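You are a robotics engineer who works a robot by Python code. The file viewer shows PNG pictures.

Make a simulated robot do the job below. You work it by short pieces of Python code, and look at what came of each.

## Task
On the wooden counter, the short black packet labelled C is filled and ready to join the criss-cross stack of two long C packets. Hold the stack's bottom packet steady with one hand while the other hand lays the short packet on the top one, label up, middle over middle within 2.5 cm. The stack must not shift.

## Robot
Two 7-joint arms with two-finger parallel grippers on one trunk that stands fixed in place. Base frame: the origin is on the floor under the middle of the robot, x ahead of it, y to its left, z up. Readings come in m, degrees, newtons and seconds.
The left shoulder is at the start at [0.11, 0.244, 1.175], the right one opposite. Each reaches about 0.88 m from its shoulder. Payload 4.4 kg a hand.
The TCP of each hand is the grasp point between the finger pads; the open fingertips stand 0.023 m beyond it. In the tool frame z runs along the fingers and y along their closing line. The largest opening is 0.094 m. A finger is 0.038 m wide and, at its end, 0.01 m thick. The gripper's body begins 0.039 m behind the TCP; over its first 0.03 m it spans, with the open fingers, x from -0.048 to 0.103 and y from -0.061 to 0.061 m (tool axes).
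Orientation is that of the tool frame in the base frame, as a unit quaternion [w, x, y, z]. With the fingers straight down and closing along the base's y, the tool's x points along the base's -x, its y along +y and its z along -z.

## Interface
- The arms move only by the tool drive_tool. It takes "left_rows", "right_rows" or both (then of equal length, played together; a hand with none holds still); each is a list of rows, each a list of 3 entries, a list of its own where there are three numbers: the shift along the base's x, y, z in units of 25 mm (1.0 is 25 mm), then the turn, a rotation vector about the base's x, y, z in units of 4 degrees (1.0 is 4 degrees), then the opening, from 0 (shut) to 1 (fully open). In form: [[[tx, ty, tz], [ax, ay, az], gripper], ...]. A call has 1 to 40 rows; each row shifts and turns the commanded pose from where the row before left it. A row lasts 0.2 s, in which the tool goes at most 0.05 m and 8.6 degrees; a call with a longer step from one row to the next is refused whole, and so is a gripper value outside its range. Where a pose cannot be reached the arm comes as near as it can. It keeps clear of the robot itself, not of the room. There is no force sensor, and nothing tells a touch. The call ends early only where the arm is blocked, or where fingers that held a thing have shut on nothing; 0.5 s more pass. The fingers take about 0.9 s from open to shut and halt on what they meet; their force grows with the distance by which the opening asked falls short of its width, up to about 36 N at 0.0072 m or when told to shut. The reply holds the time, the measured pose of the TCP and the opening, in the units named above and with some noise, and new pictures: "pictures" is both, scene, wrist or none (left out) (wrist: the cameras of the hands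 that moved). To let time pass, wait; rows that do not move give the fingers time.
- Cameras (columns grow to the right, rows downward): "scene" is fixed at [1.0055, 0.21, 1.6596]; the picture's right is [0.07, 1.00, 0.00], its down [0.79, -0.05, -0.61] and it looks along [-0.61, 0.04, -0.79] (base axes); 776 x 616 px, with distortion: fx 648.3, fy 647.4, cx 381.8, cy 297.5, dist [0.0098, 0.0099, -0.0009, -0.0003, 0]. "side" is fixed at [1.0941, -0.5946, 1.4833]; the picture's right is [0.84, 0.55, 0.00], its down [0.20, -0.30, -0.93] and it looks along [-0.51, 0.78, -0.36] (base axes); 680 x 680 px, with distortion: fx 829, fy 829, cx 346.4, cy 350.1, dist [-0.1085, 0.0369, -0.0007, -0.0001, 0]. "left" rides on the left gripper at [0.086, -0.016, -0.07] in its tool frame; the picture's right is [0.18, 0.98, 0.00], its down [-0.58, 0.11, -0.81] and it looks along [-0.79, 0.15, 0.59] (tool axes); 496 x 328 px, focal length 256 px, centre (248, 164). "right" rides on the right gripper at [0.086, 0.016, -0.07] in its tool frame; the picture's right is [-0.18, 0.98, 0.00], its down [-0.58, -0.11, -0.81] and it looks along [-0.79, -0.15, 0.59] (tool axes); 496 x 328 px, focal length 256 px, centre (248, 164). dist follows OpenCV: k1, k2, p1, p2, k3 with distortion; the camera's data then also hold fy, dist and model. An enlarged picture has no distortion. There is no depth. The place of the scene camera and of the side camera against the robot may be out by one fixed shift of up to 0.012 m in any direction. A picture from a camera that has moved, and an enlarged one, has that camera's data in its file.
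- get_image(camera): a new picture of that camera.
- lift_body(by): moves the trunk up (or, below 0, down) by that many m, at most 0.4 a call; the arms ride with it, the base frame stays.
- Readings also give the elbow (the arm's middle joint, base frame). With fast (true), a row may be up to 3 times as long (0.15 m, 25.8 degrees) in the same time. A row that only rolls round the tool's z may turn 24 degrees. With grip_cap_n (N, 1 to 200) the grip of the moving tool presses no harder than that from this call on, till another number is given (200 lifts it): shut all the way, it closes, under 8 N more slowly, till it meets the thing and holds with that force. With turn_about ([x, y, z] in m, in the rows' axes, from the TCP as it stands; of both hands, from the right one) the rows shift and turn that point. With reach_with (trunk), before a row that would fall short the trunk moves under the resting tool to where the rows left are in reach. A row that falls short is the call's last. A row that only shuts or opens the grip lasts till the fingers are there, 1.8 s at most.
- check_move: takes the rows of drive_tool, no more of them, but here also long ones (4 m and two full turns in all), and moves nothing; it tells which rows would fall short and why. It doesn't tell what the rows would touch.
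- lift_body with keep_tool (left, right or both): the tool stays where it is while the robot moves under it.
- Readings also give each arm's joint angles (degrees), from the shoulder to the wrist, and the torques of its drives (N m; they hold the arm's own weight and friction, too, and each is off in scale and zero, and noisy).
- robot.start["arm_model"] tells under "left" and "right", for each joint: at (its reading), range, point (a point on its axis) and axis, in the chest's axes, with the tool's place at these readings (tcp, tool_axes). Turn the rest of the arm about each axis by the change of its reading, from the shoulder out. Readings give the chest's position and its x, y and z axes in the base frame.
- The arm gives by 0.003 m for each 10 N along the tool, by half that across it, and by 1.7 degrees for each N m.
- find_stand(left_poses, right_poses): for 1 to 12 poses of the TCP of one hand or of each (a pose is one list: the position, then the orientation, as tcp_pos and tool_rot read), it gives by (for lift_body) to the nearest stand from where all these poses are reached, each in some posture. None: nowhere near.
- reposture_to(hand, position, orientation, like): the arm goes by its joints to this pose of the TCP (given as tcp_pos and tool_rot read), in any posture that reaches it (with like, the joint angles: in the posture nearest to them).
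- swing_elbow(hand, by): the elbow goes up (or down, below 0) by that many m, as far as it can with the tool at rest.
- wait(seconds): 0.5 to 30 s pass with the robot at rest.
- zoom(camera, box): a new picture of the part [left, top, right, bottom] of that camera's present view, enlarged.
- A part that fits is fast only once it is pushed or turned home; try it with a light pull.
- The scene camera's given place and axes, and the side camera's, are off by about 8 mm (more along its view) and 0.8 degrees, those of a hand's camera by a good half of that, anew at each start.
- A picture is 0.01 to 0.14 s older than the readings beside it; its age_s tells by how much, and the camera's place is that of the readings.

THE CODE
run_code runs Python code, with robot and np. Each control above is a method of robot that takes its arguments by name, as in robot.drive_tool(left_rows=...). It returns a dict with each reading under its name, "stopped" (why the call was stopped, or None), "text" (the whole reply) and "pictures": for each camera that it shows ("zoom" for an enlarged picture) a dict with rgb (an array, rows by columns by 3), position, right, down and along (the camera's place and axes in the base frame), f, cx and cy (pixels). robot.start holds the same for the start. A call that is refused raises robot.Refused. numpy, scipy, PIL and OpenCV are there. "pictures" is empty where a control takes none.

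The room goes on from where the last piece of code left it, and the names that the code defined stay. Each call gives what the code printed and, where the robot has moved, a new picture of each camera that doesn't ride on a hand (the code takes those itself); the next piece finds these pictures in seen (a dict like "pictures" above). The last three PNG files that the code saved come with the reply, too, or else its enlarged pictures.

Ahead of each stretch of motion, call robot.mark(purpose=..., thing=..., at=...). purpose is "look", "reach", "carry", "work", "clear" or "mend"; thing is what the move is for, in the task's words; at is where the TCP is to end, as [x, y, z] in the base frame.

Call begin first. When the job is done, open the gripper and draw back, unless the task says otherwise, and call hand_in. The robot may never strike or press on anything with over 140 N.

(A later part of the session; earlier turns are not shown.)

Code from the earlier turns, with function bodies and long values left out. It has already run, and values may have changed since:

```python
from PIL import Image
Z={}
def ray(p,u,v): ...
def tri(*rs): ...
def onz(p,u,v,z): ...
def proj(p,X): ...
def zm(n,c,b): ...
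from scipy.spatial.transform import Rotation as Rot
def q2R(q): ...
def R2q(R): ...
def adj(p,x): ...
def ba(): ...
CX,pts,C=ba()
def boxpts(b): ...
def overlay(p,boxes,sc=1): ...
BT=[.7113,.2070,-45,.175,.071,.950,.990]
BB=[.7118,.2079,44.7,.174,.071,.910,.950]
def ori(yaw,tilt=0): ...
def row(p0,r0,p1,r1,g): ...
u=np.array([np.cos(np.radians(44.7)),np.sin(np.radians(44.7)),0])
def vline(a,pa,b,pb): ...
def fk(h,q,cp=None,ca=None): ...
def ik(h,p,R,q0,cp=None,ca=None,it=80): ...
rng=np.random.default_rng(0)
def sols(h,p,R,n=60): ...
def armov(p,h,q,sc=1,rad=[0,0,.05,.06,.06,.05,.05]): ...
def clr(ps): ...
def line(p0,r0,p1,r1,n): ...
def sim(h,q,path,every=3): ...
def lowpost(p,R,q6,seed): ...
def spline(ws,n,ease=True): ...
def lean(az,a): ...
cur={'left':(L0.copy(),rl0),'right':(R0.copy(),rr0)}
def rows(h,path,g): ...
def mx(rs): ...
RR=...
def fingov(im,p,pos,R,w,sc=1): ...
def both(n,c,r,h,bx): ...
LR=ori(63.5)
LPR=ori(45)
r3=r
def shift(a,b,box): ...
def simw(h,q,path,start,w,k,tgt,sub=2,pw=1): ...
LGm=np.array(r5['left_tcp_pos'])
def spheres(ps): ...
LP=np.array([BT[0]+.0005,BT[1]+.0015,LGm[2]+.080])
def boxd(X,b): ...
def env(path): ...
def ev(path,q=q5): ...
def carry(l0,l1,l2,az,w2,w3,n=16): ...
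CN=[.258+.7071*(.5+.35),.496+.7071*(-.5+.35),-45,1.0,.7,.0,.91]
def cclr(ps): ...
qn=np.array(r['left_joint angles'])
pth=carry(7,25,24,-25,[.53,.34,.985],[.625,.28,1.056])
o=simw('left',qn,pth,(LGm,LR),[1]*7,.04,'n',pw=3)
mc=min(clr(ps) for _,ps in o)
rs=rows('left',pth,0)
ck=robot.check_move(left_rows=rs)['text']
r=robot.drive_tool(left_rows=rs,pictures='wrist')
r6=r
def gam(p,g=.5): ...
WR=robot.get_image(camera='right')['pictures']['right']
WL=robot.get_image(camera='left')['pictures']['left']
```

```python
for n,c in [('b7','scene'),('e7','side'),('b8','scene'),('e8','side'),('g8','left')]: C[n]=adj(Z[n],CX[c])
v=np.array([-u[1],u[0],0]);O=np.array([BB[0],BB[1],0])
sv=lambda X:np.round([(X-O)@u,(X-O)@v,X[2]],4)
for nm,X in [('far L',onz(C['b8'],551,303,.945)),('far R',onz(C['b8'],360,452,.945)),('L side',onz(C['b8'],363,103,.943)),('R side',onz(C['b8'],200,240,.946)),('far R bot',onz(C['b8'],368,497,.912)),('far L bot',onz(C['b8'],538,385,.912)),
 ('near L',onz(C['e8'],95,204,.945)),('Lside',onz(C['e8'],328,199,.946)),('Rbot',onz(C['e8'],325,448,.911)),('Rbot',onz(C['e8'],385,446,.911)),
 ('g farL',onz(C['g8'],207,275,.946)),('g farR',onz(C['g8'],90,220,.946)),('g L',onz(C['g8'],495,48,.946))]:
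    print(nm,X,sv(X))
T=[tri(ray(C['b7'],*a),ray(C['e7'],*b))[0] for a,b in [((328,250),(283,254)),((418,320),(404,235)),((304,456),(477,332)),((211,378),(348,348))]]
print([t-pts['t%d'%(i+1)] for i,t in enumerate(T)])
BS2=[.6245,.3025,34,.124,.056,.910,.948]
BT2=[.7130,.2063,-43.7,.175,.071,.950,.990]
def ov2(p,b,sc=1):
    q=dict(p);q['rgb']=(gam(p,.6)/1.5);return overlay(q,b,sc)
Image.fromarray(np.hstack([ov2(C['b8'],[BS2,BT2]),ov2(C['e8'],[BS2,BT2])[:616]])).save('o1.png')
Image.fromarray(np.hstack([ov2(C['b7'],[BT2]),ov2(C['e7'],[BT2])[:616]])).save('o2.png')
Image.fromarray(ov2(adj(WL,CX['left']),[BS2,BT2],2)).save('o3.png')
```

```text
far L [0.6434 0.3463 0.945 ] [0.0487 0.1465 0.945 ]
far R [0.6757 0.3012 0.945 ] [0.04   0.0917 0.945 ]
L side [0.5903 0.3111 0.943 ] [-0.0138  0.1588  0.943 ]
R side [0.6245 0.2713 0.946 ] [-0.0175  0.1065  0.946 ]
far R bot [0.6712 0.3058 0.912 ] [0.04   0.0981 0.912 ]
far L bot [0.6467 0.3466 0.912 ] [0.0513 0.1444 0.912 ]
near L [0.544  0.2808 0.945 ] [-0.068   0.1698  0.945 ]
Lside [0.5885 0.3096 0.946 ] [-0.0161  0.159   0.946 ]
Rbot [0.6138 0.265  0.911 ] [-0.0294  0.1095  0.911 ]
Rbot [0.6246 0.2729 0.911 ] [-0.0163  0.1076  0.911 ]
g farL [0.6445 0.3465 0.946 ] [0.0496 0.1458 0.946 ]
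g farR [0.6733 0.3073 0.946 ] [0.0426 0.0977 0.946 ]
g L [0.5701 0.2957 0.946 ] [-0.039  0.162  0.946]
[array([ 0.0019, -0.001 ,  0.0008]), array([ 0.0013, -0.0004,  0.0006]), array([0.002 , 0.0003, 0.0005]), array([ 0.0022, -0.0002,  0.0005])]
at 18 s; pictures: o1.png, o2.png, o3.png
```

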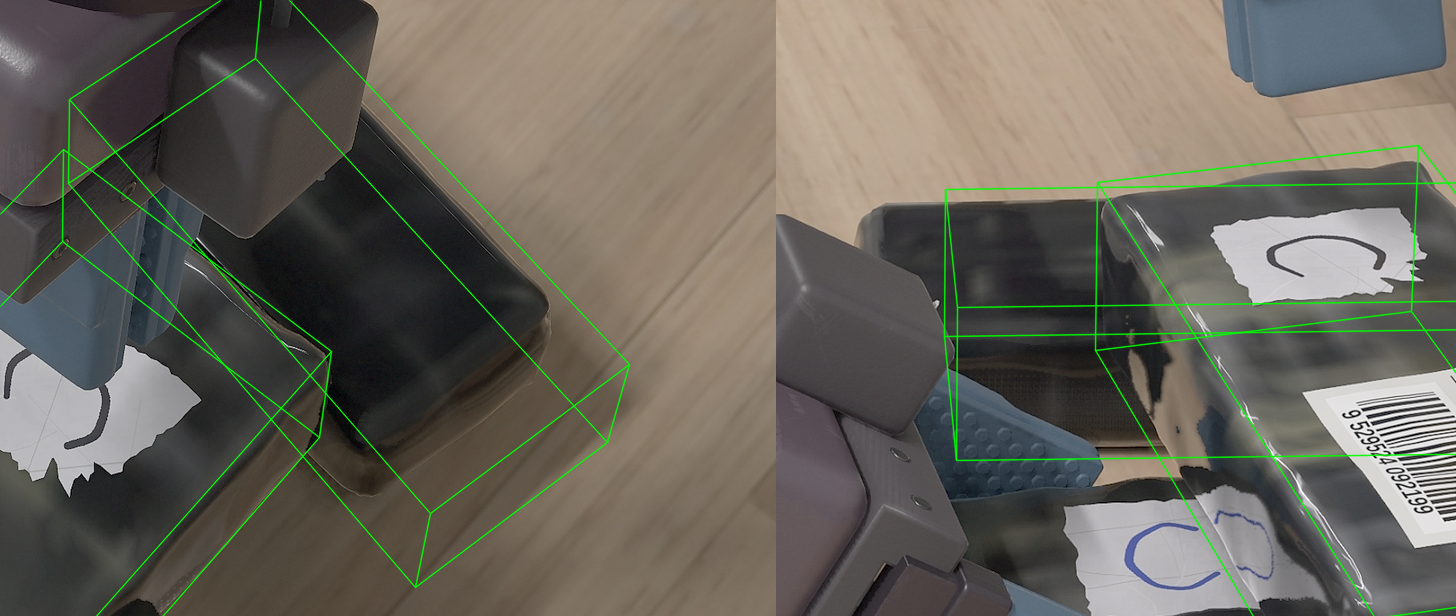

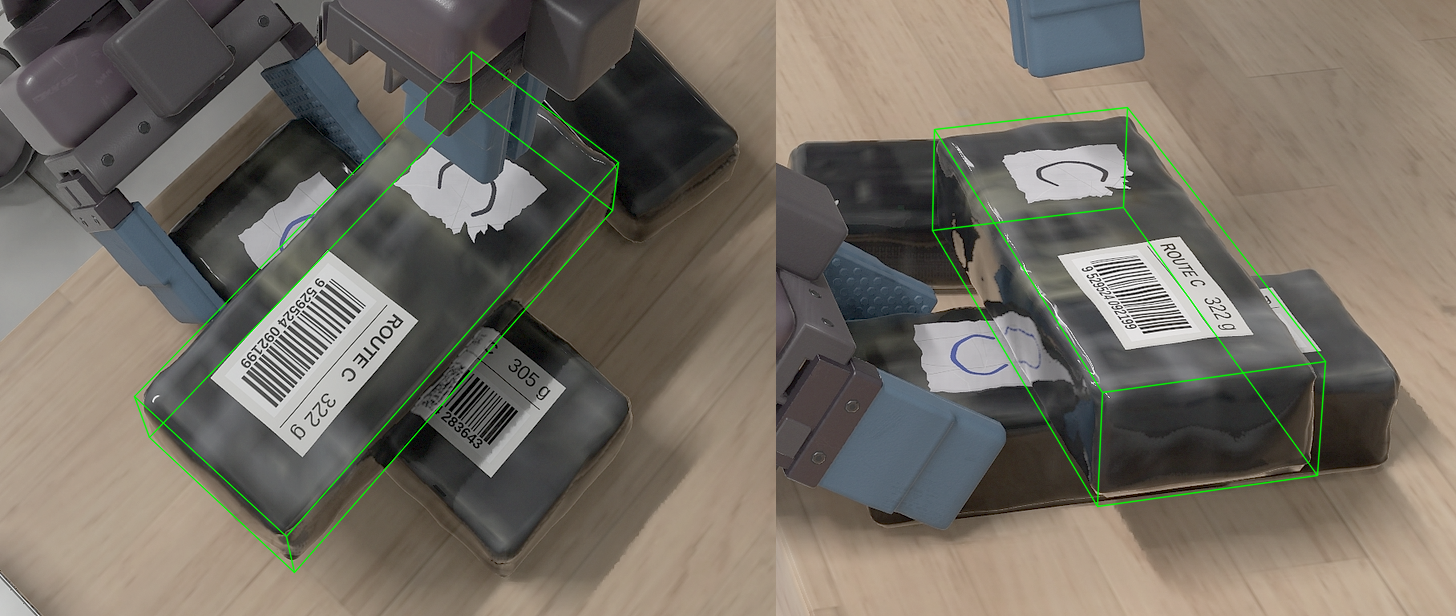

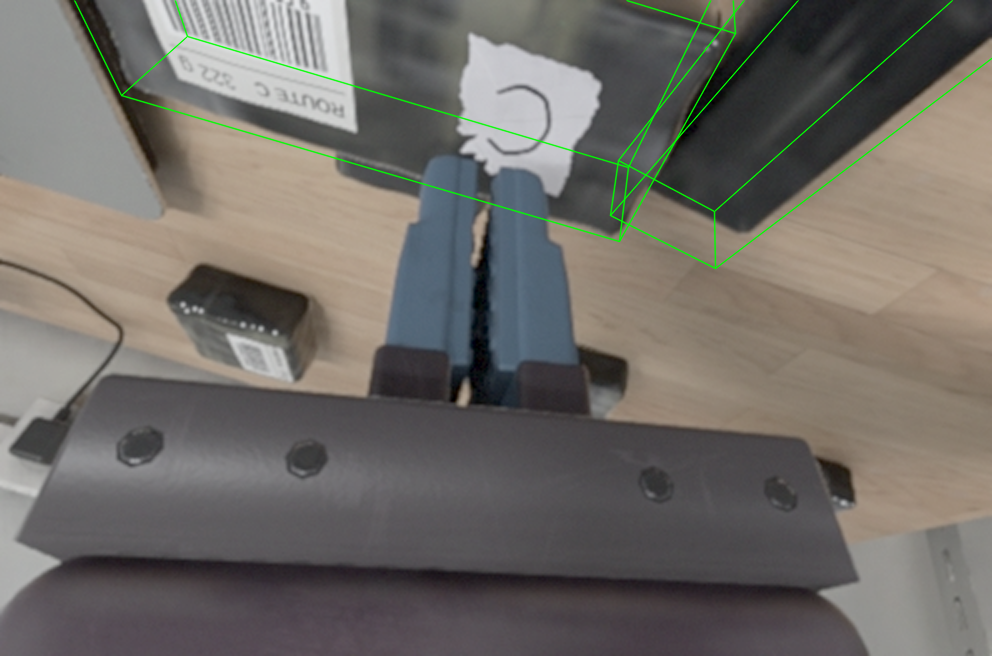

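```python
BS2=[.6097,.2915,33.5,.123,.055,.910,.948]
Image.fromarray(np.hstack([ov2(C['b8'],[BS2]),ov2(C['e8'],[BS2])[:616]])).save('o1.png')
A4=np.array([onz(C['scene'],*p,.945) for p in [(587,493),(631,523),(568,616),(523,580)]]);Q4=np.array([onz(C['scene'],*p,.948) for p in [(718,392),(770,424),(742,472),(688,438)]])
BA=[*A4.mean(0)[:2],-45,.14,.065,.91,.95];BQ=[*Q4.mean(0)[:2],-45,.095,.08,.91,.952];print(BA,BQ)
def grid(x,y,z,st=.008):
    a=[np.linspace(*r,max(2,int(abs(r[1]-r[0])/st)+1)) for r in(x,y,z)];return np.array(np.meshgrid(*a)).reshape(3,-1).T
def ball(c,r):
    d=rng.normal(size=(120,3));return np.array(c)+r*d/np.linalg.norm(d,axis=1)[:,None]
def body(sg): return np.vstack([grid((-.021,.021),(-.045,.045),(-.062,-.039)),grid((-.028,.028),(-.048,.048),(-.092,-.062),.014),grid((-.048,-.02),(-.02,.02),(-.085,-.039)),grid((-.034,.034),(-.034,.034),(-.13,-.092),.02),ball((0,0,-.162),.055),ball((.096,sg*.018,-.077),.02)])
def fing(w): return np.vstack([g for s in(-1,1) for g in(grid((-.019,.019),(s*w/2,s*(w/2+.01)),(.003,.023),.005),grid((-.02,.02),(s*w/2,s*(w/2+.014)),(-.06,.003),.007))])
LB=body(-1);RH=np.array(r6['right_tcp_pos'])+RR.apply(np.vstack([body(1),fing(.076)]))
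from scipy.spatial import cKDTree
RT=cKDTree(RH)
def dense(start,path,k=3):
    o=[];pr=start
    for P1 in path:o+=line(*pr,*P1,k);pr=P1
    return o
def chk(start,path,w,held=None,free=None):
    m={}
    for p,R in dense(start,path):
        B=p+R.apply(LB);F=p+R.apply(fing(w));X=np.r_[B,F]
        d={'top':boxd(X,BT2),'bot':boxd(X,BB),'cnt':boxd(X,CN),'A':boxd(X,BA),'Q':boxd(X,BQ),'rh':RT.query(X)[0].min()}
        if free is not None:d['body-pk']=boxd(B,free);d['fing-pk']=boxd(F,free)
        if held is not None:
            K=p+R.apply(held);d['pk-top']=boxd(K,BT2);d['pk-cnt']=K[:,2].min()-.91;d['pk-rh']=RT.query(K)[0].min();d['pk-A']=boxd(K,BA)
        for k in d:m[k]=min(m.get(k,9),d[k])
    return {k:round(float(x),3) for k,x in m.items()}
def armchk(q,start,path):
    for k,pw in[(0,1),(.05,3),(.03,3)]:
        o=simw('left',q,path,start,[1]*7,k,'n',pw=pw)
        print('   k',k,'post %.3f counter %.3f'%(min(clr(ps) for _,ps in o),min(cclr(ps) for _,ps in o)),np.round(o[-1][0]),o[-1][1][3])
    return o[-1][0]
dirv=lambda a:np.array([np.cos(np.radians(a)),np.sin(np.radians(a)),0]);UP=np.array([0,0,1.])
def boxcloud(b):
    cx,cy,ang,l,w,z0,z1=b;return Rot.from_euler('z',ang,degrees=True).apply(grid((-l/2,l/2),(-w/2,w/2),(z0,z1),.012))+[cx,cy,0]
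cur['left']=(np.array(r6['left_tcp_pos']),q2R(r6['left_tool_rot']));q6=np.array(r6['left_joint angles'])
e1=dirv(33.5);n1=dirv(123.5)
G1=np.array([BS2[0],BS2[1],.946])-.045*e1+.002*n1;G1R=ori(33.5,45);PRE1=G1-.055*G1R.as_matrix()[:,2]
p1=spline([cur['left'],([.59,.275,1.05],ori(37,22)),(PRE1,G1R)],12)
p1b=spline([(PRE1,G1R),(G1,G1R)],6)
print('approach',chk(cur['left'],p1,.074,free=BS2),chk(p1[-1],p1b,.074,free=BS2));qq=armchk(q6,cur['left'],p1+p1b)
HELD=G1R.inv().apply(boxcloud(BS2)+.002*n1-G1)
YS=58;e2=dirv(YS);SP=np.array([.66,.43,0]);ST=SP+.017*e2+UP*(.91+.1065);STR=ori(YS,-45)
p2=spline([(G1,G1R),(G1+.022*n1+.012*UP,G1R),(G1+.065*n1+.025*e1+.062*UP,ori(40,25)),(ST-.03*e2+.027*UP,ori(54,-30)),(ST+.015*UP,STR)],22)
p2b=line(ST+.015*UP,STR,ST,STR,4)
print('stand',chk((G1,G1R),p2,.062,held=HELD));qq=armchk(qq,(G1,G1R),p2+p2b)
BU=[SP[0],SP[1],YS,.038,.057,.91,1.033]
G2=SP-.016*e2+UP*.9875;G2R=ori(YS,58)
p3=spline([(ST,STR),(SP+UP*1.028,ori(YS,0)),(G2-.02*e2+.022*UP,ori(YS,52)),(G2,G2R)],22)
print('regrip',chk((ST,STR),p3,.094,free=BU));qq=armchk(qq,(ST,STR),p3)
HELD2=G2R.inv().apply(boxcloud(BU)-G2)
e3=dirv(46.3);PL=np.array([BT2[0],BT2[1],.990+.035])+.016*e3;PLR=ori(46.3,-32)
p4=spline([(G2,G2R),(G2+.04*UP,ori(YS,48)),([.675,.385,1.07],ori(53,0)),([.70,.30,1.075],ori(48,-26)),(PL+.03*UP,PLR)],24)
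p4b=line(PL+.03*UP,PLR,PL,PLR,5)
print('place',chk((G2,G2R),p4,.062,held=HELD2),chk(p4[-1],p4b,.08,held=HELD2));qq=armchk(qq,(G2,G2R),p4+p4b)
allp=p1[3::4]+[p1b[-1]]+p2[1::4]+[p2b[-1]]+p3[1::4]+p4[3::4]+[p4b[-1]]
print(len(allp),robot.check_move(left_rows=rows('left',allp,.8))['text'])
```

```text
[np.float64(0.8096796169721845), np.float64(0.44504443197353716), -45, 0.14, 0.065, 0.91, 0.95] [np.float64(0.6834385290710904), np.float64(0.657652886519111), -45, 0.095, 0.08, 0.91, 0.952]
approach {'top': 0.028, 'bot': 0.067, 'cnt': 0.045, 'A': 0.199, 'Q': 0.297, 'rh': 0.045, 'body-pk': 0.081, 'fing-pk': 0.02} {'top': 0.008, 'bot': 0.054, 'cnt': 0.006, 'A': 0.223, 'Q': 0.297, 'rh': 0.038, 'body-pk': 0.026, 'fing-pk': 0.007}
   k 0 post 0.069 counter 0.071 [  56.   64.  -53.  130.   25. -103.  101.] [0.3508 0.529  1.0632]
   k 0.05 post 0.069 counter 0.091 [ 66.  69. -66. 131.  30. -99. 110.] [0.3683 0.5311 1.1124]
   k 0.03 post 0.070 counter 0.085 [  63.   68.  -62.  131.   29. -100.  107.] [0.3633 0.5314 1.0982]
stand {'top': 0.015, 'bot': 0.062, 'cnt': 0.007, 'A': 0.079, 'Q': 0.115, 'rh': 0.046, 'pk-top': 0.013, 'pk-cnt': 0.001, 'pk-rh': 0.064, 'pk-A': 0.059}
   k 0 post 0.004 counter 0.089 [  69.   67.  -44.   56.  120. -112.   69.] [0.3832 0.5222 1.1287]
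   k 0.05 post 0.005 counter 0.089 [  72.   69.  -51.   57.  124. -109.   67.] [0.3832 0.5245 1.1429]
   k 0.03 post 0.004 counter 0.089 [  71.   68.  -49.   57.  123. -110.   68.] [0.3832 0.524  1.1392]
regrip {'top': 0.036, 'bot': 0.089, 'cnt': 0.017, 'A': 0.066, 'Q': 0.106, 'rh': 0.079, 'body-pk': 0.012, 'fing-pk': 0.018}
   k 0 post 0.031 counter 0.113 [ 74.  76. -71. 112.  30. -99. 114.] [0.3552 0.5485 1.1668]
   k 0.05 post 0.032 counter 0.113 [ 75.  76. -73. 112.  30. -99. 115.] [0.3563 0.5479 1.1709]
   k 0.03 post 0.032 counter 0.113 [ 75.  76. -72. 112.  30. -99. 115.] [0.3561 0.548  1.1701]
place {'top': 0.035, 'bot': 0.075, 'cnt': 0.021, 'A': 0.075, 'Q': 0.15, 'rh': 0.082, 'pk-top': 0.024, 'pk-cnt': 0.002, 'pk-rh': 0.027, 'pk-A': 0.059} {'top': 0.005, 'bot': 0.046, 'cnt': 0.085, 'A': 0.152, 'Q': 0.326, 'rh': 0.074, 'pk-top': 0.0, 'pk-cnt': 0.08, 'pk-rh': 0.023, 'pk-A': 0.149}
   k 0 post 0.039 counter 0.123 [  84.   51.  -55.   64.  111. -102.   80.] [0.4673 0.4217 1.1404]
   k 0.05 post 0.038 counter 0.123 [ 86.  52. -61.  64. 114. -99.  79.] [0.4677 0.4239 1.1537]
   k 0.03 post 0.038 counter 0.123 [  86.   52.  -59.   64.  114. -100.   79.] [0.4676 0.4235 1.1505]
24 every row is in reach
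at 18 s; pictures: scene, side, o1.png
```

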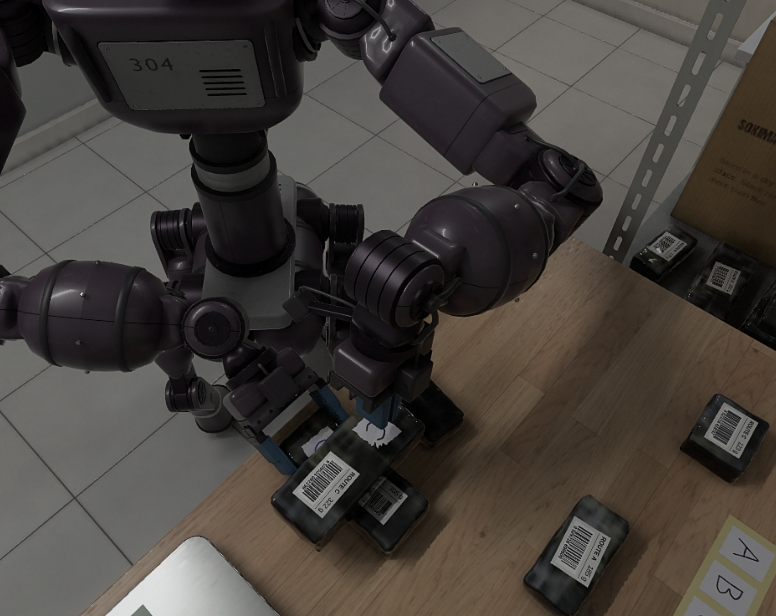

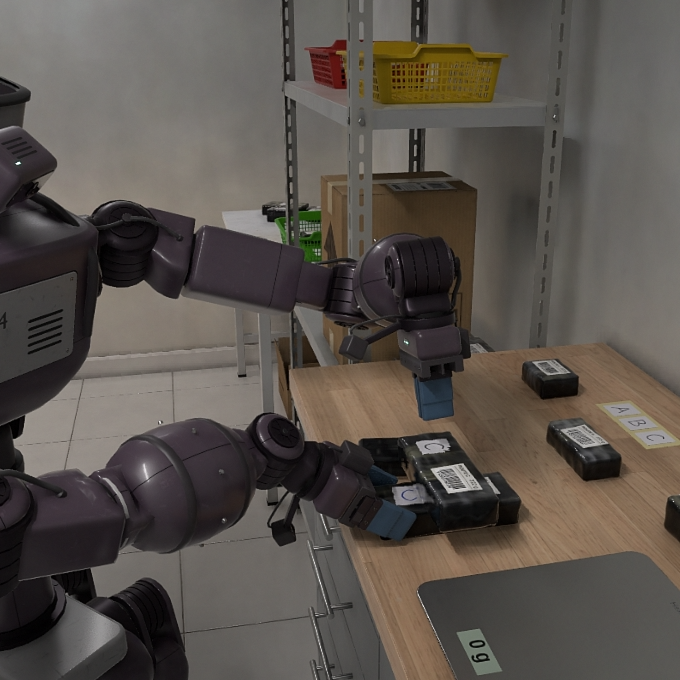

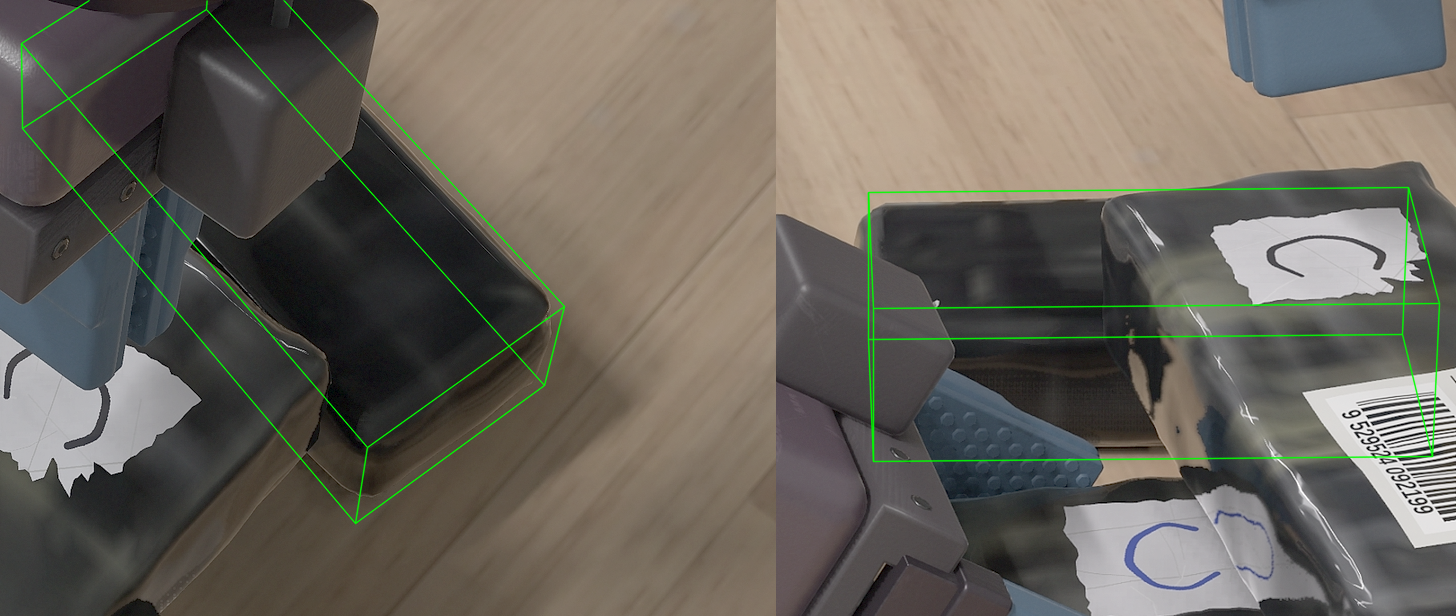

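```python
def plan(SPxy,YS_,verbose=True):
    global YS,e2,SP,ST,STR,p2,p2b,BU,G2,G2R,p3,HELD2,p4,p4b
    YS=YS_;e2=dirv(YS);SP=np.array([*SPxy,0]);ST=SP+.017*e2+UP*(.91+.1065);STR=ori(YS,-45)
    qq=simw('left',q6,p1+p1b,cur['left'],[1]*7,.03,'n',pw=3)[-1][0]
    p2=spline([(G1,G1R),(G1+.017*n1+.01*e1+.012*UP,G1R),(G1+.04*n1+.085*e1+.058*UP,ori(41,30)),(ST-.025*e2+.03*UP,ori(YS-2,-20)),(ST+.015*UP,STR)],22)
    p2b=line(ST+.015*UP,STR,ST,STR,4)
    print('stand',chk((G1,G1R),p2,.062,held=HELD),'later',chk(p2[5],p2[6:],.062,held=HELD));qq=armchk(qq,(G1,G1R),p2+p2b)
    BU=[SP[0],SP[1],YS,.038,.057,.91,1.033]
    G2=SP-.016*e2+UP*.9875;G2R=ori(YS,58)
    p3=spline([(ST,STR),(SP+UP*1.028,ori(YS,0)),(G2-.02*e2+.022*UP,ori(YS,52)),(G2,G2R)],22)
    print('regrip',chk((ST,STR),p3,.094,free=BU));qq=armchk(qq,(ST,STR),p3)
for sp,ys in [((.68,.405),50),((.685,.415),52),((.672,.40),48)]:
    print(sp,ys,sv(np.array([*sp,0])));plan(sp,ys)
    allp=p1[3::4]+[p1b[-1]]+p2[1::4]+[p2b[-1]]+p3[1::4]
    print(robot.check_move(left_rows=rows('left',allp,.8))['text'])
```

```text
(0.68, 0.405) 50 [0.116  0.1625 0.    ]
stand {'top': 0.014, 'bot': 0.062, 'cnt': 0.008, 'A': 0.076, 'Q': 0.141, 'rh': 0.046, 'pk-top': 0.012, 'pk-cnt': 0.001, 'pk-rh': 0.064, 'pk-A': 0.044} later {'top': 0.034, 'bot': 0.091, 'cnt': 0.047, 'A': 0.076, 'Q': 0.141, 'rh': 0.084, 'pk-top': 0.048, 'pk-cnt': 0.015, 'pk-rh': 0.096, 'pk-A': 0.044}
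   k 0 post 0.033 counter 0.090 [  74.   60.  -44.   50.  114. -118.   63.] [0.418  0.487  1.1246]
   k 0.05 post 0.033 counter 0.089 [  77.   62.  -54.   50.  120. -115.   61.] [0.418  0.4906 1.1416]
   k 0.03 post 0.033 counter 0.090 [  76.   62.  -51.   50.  119. -115.   61.] [0.4179 0.4898 1.137 ]
regrip {'top': 0.019, 'bot': 0.068, 'cnt': 0.017, 'A': 0.062, 'Q': 0.133, 'rh': 0.065, 'body-pk': 0.012, 'fing-pk': 0.018}
   k 0 post 0.049 counter 0.113 [ 74.  75. -71. 112.  27. -95. 110.] [0.3632 0.5425 1.1618]
   k 0.05 post 0.050 counter 0.113 [ 75.  75. -72. 112.  27. -94. 111.] [0.3645 0.5418 1.1667]
   k 0.03 post 0.049 counter 0.113 [ 75.  75. -72. 112.  27. -94. 111.] [0.3643 0.5419 1.1661]
every row is in reach
(0.685, 0.415) 52 [0.1266 0.1661 0.    ]
stand {'top': 0.014, 'bot': 0.062, 'cnt': 0.008, 'A': 0.075, 'Q': 0.132, 'rh': 0.046, 'pk-top': 0.012, 'pk-cnt': 0.001, 'pk-rh': 0.064, 'pk-A': 0.034} later {'top': 0.034, 'bot': 0.09, 'cnt': 0.047, 'A': 0.075, 'Q': 0.132, 'rh': 0.084, 'pk-top': 0.048, 'pk-cnt': 0.015, 'pk-rh': 0.096, 'pk-A': 0.034}
   k 0 post 0.033 counter 0.090 [  75.   60.  -44.   47.  113. -118.   62.] [0.4206 0.4844 1.1261]
   k 0.05 post 0.033 counter 0.090 [  77.   62.  -53.   47.  119. -115.   61.] [0.4204 0.4877 1.141 ]
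   k 0.03 post 0.033 counter 0.090 [  77.   61.  -51.   47.  118. -116.   61.] [0.4204 0.487  1.137 ]
regrip {'top': 0.024, 'bot': 0.072, 'cnt': 0.017, 'A': 0.061, 'Q': 0.125, 'rh': 0.068, 'body-pk': 0.012, 'fing-pk': 0.018}
   k 0 post 0.050 counter 0.113 [ 74.  74. -71. 110.  28. -95. 110.] [0.3641 0.5418 1.1619]
   k 0.05 post 0.051 counter 0.113 [ 75.  75. -72. 110.  28. -94. 111.] [0.3654 0.5412 1.1667]
   k 0.03 post 0.050 counter 0.113 [ 75.  75. -72. 110.  28. -94. 111.] [0.3652 0.5412 1.1661]
every row is in reach
(0.672, 0.4) 48 [0.1068 0.1645 0.    ]
stand {'top': 0.014, 'bot': 0.061, 'cnt': 0.008, 'A': 0.077, 'Q': 0.146, 'rh': 0.046, 'pk-top': 0.012, 'pk-cnt': 0.001, 'pk-rh': 0.064, 'pk-A': 0.051} later {'top': 0.034, 'bot': 0.09, 'cnt': 0.046, 'A': 0.077, 'Q': 0.146, 'rh': 0.083, 'pk-top': 0.048, 'pk-cnt': 0.015, 'pk-rh': 0.096, 'pk-A': 0.051}
   k 0 post 0.033 counter 0.090 [  73.   61.  -45.   53.  115. -118.   63.] [0.413  0.4924 1.1242]
   k 0.05 post 0.033 counter 0.089 [  77.   64.  -55.   53.  121. -114.   61.] [0.4131 0.4961 1.1432]
   k 0.03 post 0.033 counter 0.089 [  76.   63.  -52.   53.  120. -115.   62.] [0.413  0.4953 1.138 ]
regrip {'top': 0.017, 'bot': 0.069, 'cnt': 0.017, 'A': 0.064, 'Q': 0.137, 'rh': 0.068, 'body-pk': 0.012, 'fing-pk': 0.018}
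   k 0 post 0.043 counter 0.113 [ 73.  75. -70. 114.  26. -94. 110.] [0.3578 0.5464 1.1623]
   k 0.05 post 0.044 counter 0.113 [ 74.  76. -72. 114.  27. -94. 110.] [0.3591 0.5458 1.167 ]
   k 0.03 post 0.044 counter 0.113 [ 74.  76. -72. 114.  27. -94. 110.] [0.359  0.5458 1.1665]
every row is in reach
at 18 s; pictures: scene, side
```

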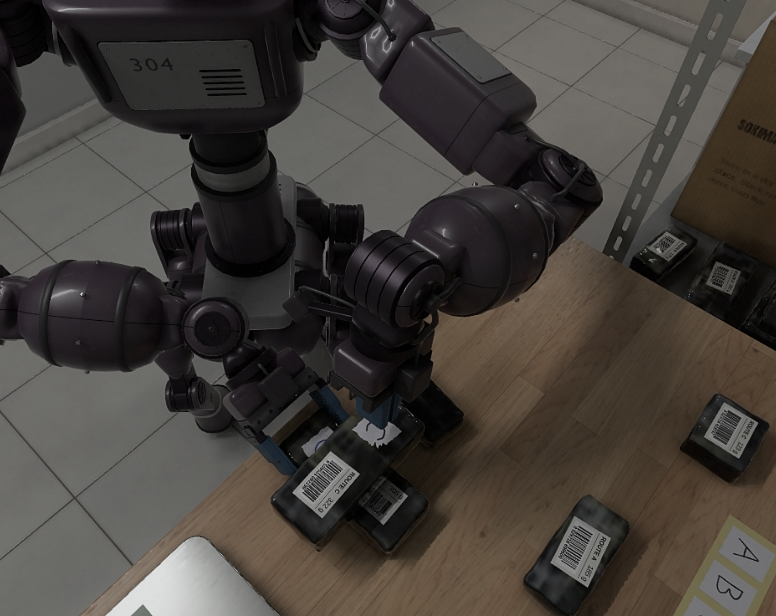

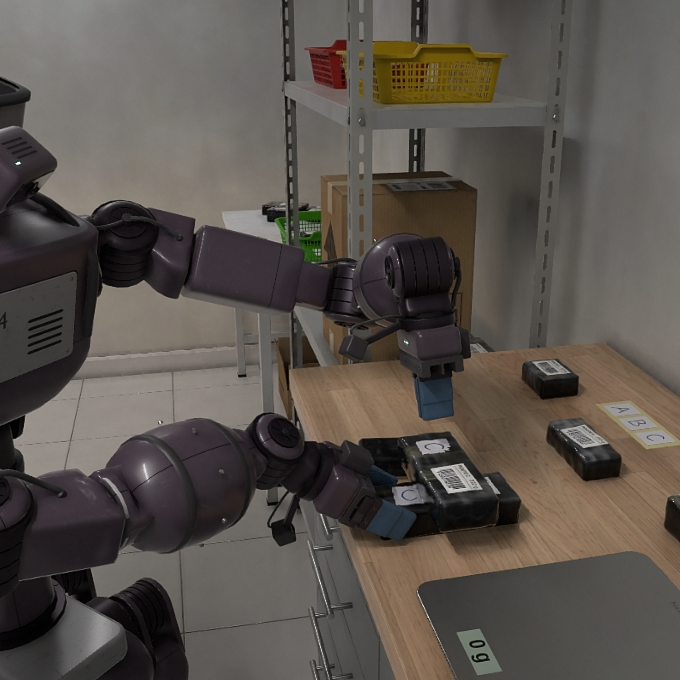

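```python
A1=52
G1=np.array([BS2[0],BS2[1],.945])-.046*e1+.0015*n1;G1R=ori(33.5,A1);PRE1=G1-.06*G1R.as_matrix()[:,2]
p1=spline([cur['left'],([.585,.27,1.05],ori(37,26)),(PRE1,G1R)],13)
p1b=spline([(PRE1,G1R),(G1,G1R)],6)
c1=chk(cur['left'],p1,.076,free=BS2);print('approach',c1,chk(p1[-1],p1b,.076,free=BS2));qq=armchk(q6,cur['left'],p1+p1b)
rs=rows('left',p1,.81);ck=robot.check_move(left_rows=rows('left',p1+p1b,.81))['text'];print(mx(rs),ck)
assert 'every row' in ck and min(c1.values())>.012
robot.mark(purpose='mend',thing='short black packet labelled C (fallen, label down)',at=G1.tolist())
r=robot.drive_tool(left_rows=rs,grip_cap_n=200,pictures='wrist');cur['left']=p1[-1];r7=r
print(r['text'],PRE1,R2q(G1R))
zm('b9','scene',[330,320,490,470]);zm('e9','side',[310,395,450,515])
Image.fromarray(np.hstack([both('b9','scene',r,'left',[BS2,BT2]),both('e9','side',r,'left',[BS2,BT2])[:616]])).save('o2.png')
p=adj(r['pictures']['left'],CX['left']);Image.fromarray(overlay(p,[BS2,BT2],2)).save('o3.png')
```

```text
approach {'top': 0.031, 'bot': 0.068, 'cnt': 0.043, 'A': 0.199, 'Q': 0.301, 'rh': 0.045, 'body-pk': 0.085, 'fing-pk': 0.025} {'top': 0.006, 'bot': 0.053, 'cnt': 0.006, 'A': 0.224, 'Q': 0.297, 'rh': 0.036, 'body-pk': 0.025, 'fing-pk': 0.009}
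   k 0 post 0.074 counter 0.062 [  58.   64.  -58.  131.   17. -105.  104.] [0.3559 0.526  1.0654]
   k 0.05 post 0.074 counter 0.077 [  66.   67.  -68.  131.   21. -103.  111.] [0.3715 0.5262 1.1033]
   k 0.03 post 0.075 counter 0.073 [  63.   66.  -66.  131.   20. -103.  109.] [0.3671 0.5267 1.0926]
(np.float64(0.01784098314370595), np.float64(4.972740361244544)) every row is in reach
t: 21.1
left_tcp_pos: [0.5293, 0.2399, 0.9829]
left_tool_rot: [0.419, -0.259, 0.861, 0.127]
left_gripper_width: 0.0758
left_joint angles: [69.1, 65.4, -67.3, 140.0, 25.4, -113.4, 113.6]
left_joint torques: [19.32, 7.46, 5.84, 1.52, -0.57, -0.29, 0.1]
left_elbow: [0.3889, 0.514, 1.1101]
right_tcp_pos: [0.6557, 0.154, 0.9448]
right_tool_rot: [0.45, -0.332, 0.808, 0.186]
right_gripper_width: 0.0758
right_joint angles: [86.5, 27.7, -78.8, 94.9, -157.7, 45.2, -113.3]
right_joint torques: [25.03, 5.37, 10.95, 3.27, -0.8, -0.47, -0.03]
right_elbow: [0.5011, -0.2807, 1.0833]
left joints allow a turn about the tool's z of: [330.0, -60.0]
trunk travel left (down, up): [-0.185, 0.203]
chest position: [0.0969, -0.0004, 1.178]
chest axes: [[0.9661, 0.0, -0.2582], [0.0, 1.0, -0.0001], [0.2582, 0.0001, 0.9661]] [0.5311 0.2413 0.9819] [0.4197716555683839, -0.25902908996455787, 0.8606594379979587, 0.1263369285622732]
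b9 (616, 776, 3)
e9 (680, 680, 3)
at 21 s; pictures: scene, side, e9.png, o2.png, o3.png
```

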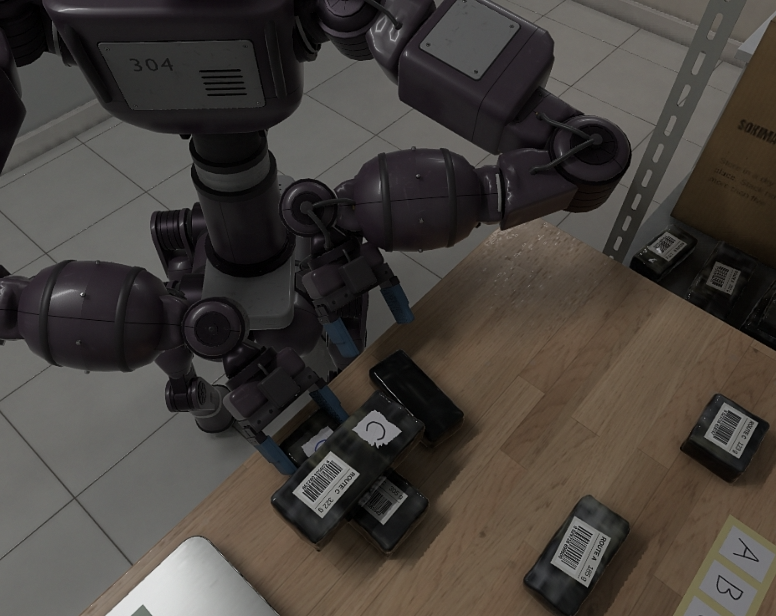

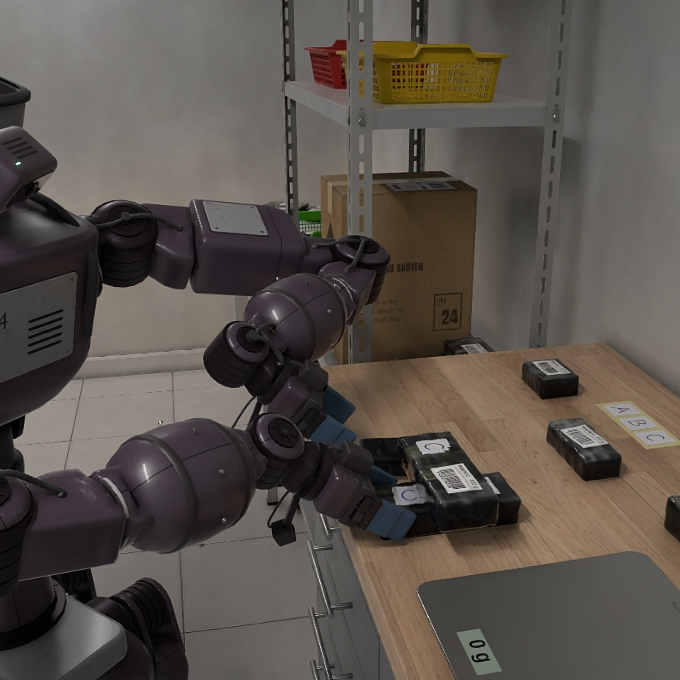

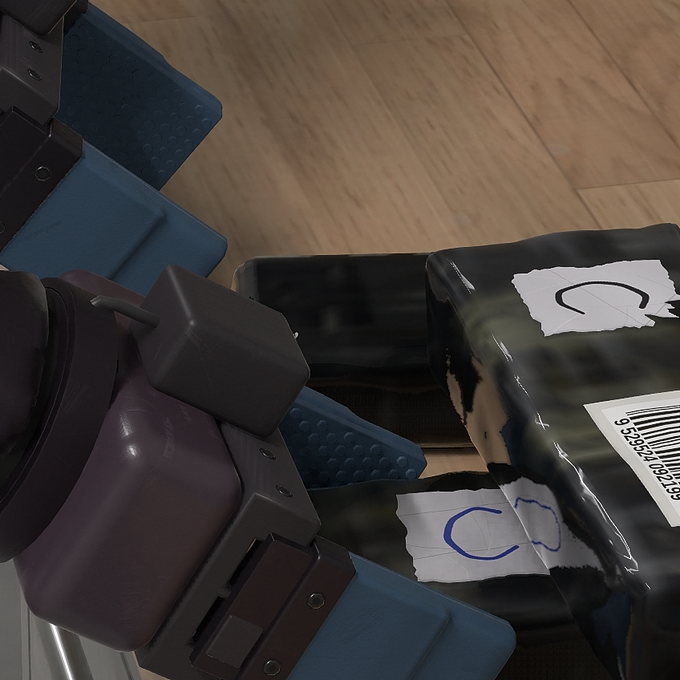

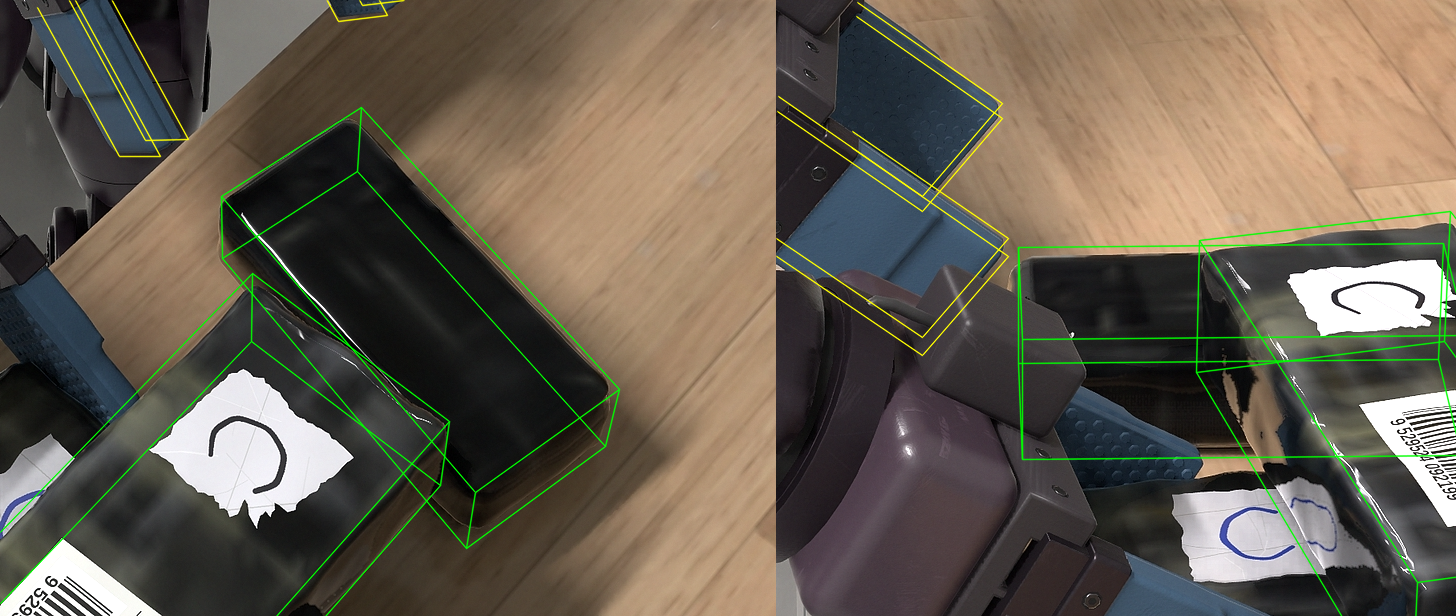

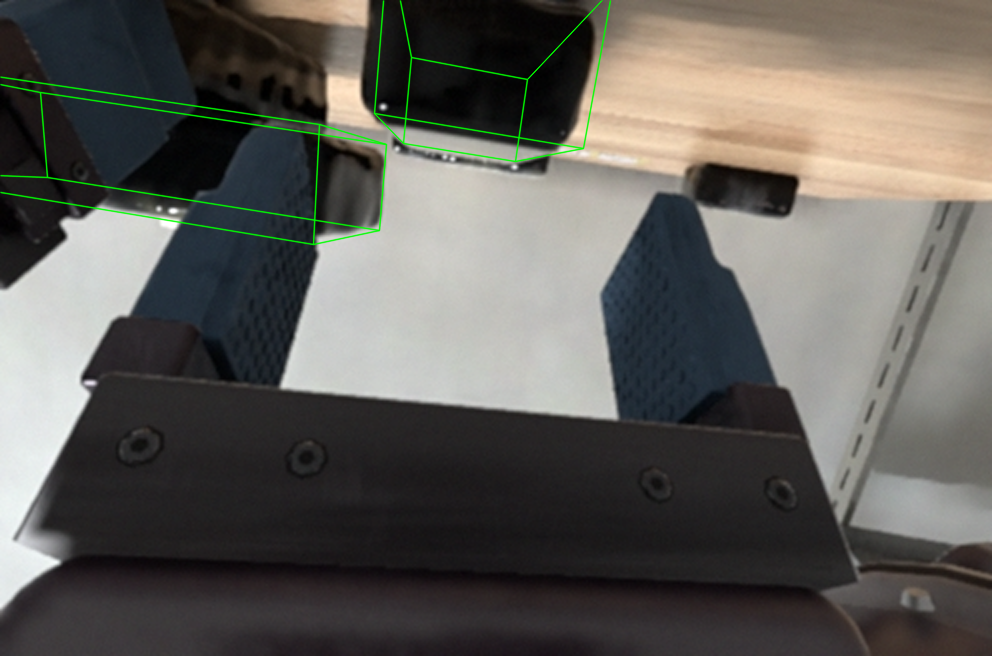

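```python
G1=G1-.0005*n1
cur['left']=((PRE1+np.array(r7['left_tcp_pos']))/2,G1R)
p1b=spline([cur['left'],(G1,G1R)],7)
r=robot.drive_tool(left_rows=rows('left',p1b,.81));cur['left']=p1b[-1]
print(r['stopped'],r['left_tcp_pos'],G1)
assert r['stopped'] is None and np.linalg.norm(np.array(r['left_tcp_pos'])-G1)<.004
r=robot.drive_tool(left_rows=[[[0,0,0],[0,0,0],0]],pictures='wrist');r8=r
print(r['text'])
zm('b9','scene',[330,320,490,470]);zm('e9','side',[310,395,450,515]);zm('b7','scene',[250,370,450,570])
print(shift('b','b7',(440,200,520,245)),shift('b','b7',(215,250,420,450)),shift('b','b7',(450,350,570,480)))
Image.fromarray(np.hstack([both('b9','scene',r,'left',[BS2,BT2]),both('e9','side',r,'left',[BS2,BT2])[:616]])).save('o2.png')
Image.fromarray(ov2(robot.get_image(camera='left')['pictures']['left'],[],2)).save('o3.png')
```

```text
None [0.5692, 0.268, 0.9449] [0.5708 0.2669 0.945 ]
t: 24.0
left_tcp_pos: [0.5692, 0.268, 0.9449]
left_tool_rot: [0.418, -0.258, 0.862, 0.126]
left_gripper_width: 0.0618
left_joint angles: [66.7, 67.5, -69.5, 131.5, 21.5, -102.4, 111.2]
left_joint torques: [20.34, 7.89, 6.28, 1.89, -0.74, -0.34, 0.12]
left_elbow: [0.376, 0.5251, 1.1069]
right_tcp_pos: [0.6557, 0.154, 0.9448]
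right_tool_rot: [0.45, -0.332, 0.808, 0.186]
right_gripper_width: 0.0758
right_joint angles: [86.4, 27.7, -78.8, 94.8, -157.7, 45.1, -113.3]
right_joint torques: [24.95, 5.19, 10.71, 4.17, -0.46, -0.53, -0.1]
right_elbow: [0.502, -0.2771, 1.0854]
left joints allow a turn about the tool's z of: [330.0, -150.0]
trunk travel left (down, up): [-0.185, 0.203]
chest position: [0.0966, -0.0005, 1.1785]
chest axes: [[0.9664, 0.0, -0.2569], [0.0, 1.0, 0.0], [0.2569, 0.0, 0.9664]]
b9 (616, 776, 3)
e9 (680, 680, 3)
b7 (616, 776, 3)
(-3, 2, 0.97) (-1, 5, 0.89) (1, 0, 0.98)
at 24 s; pictures: scene, side, b7.png, o2.png, o3.png
```

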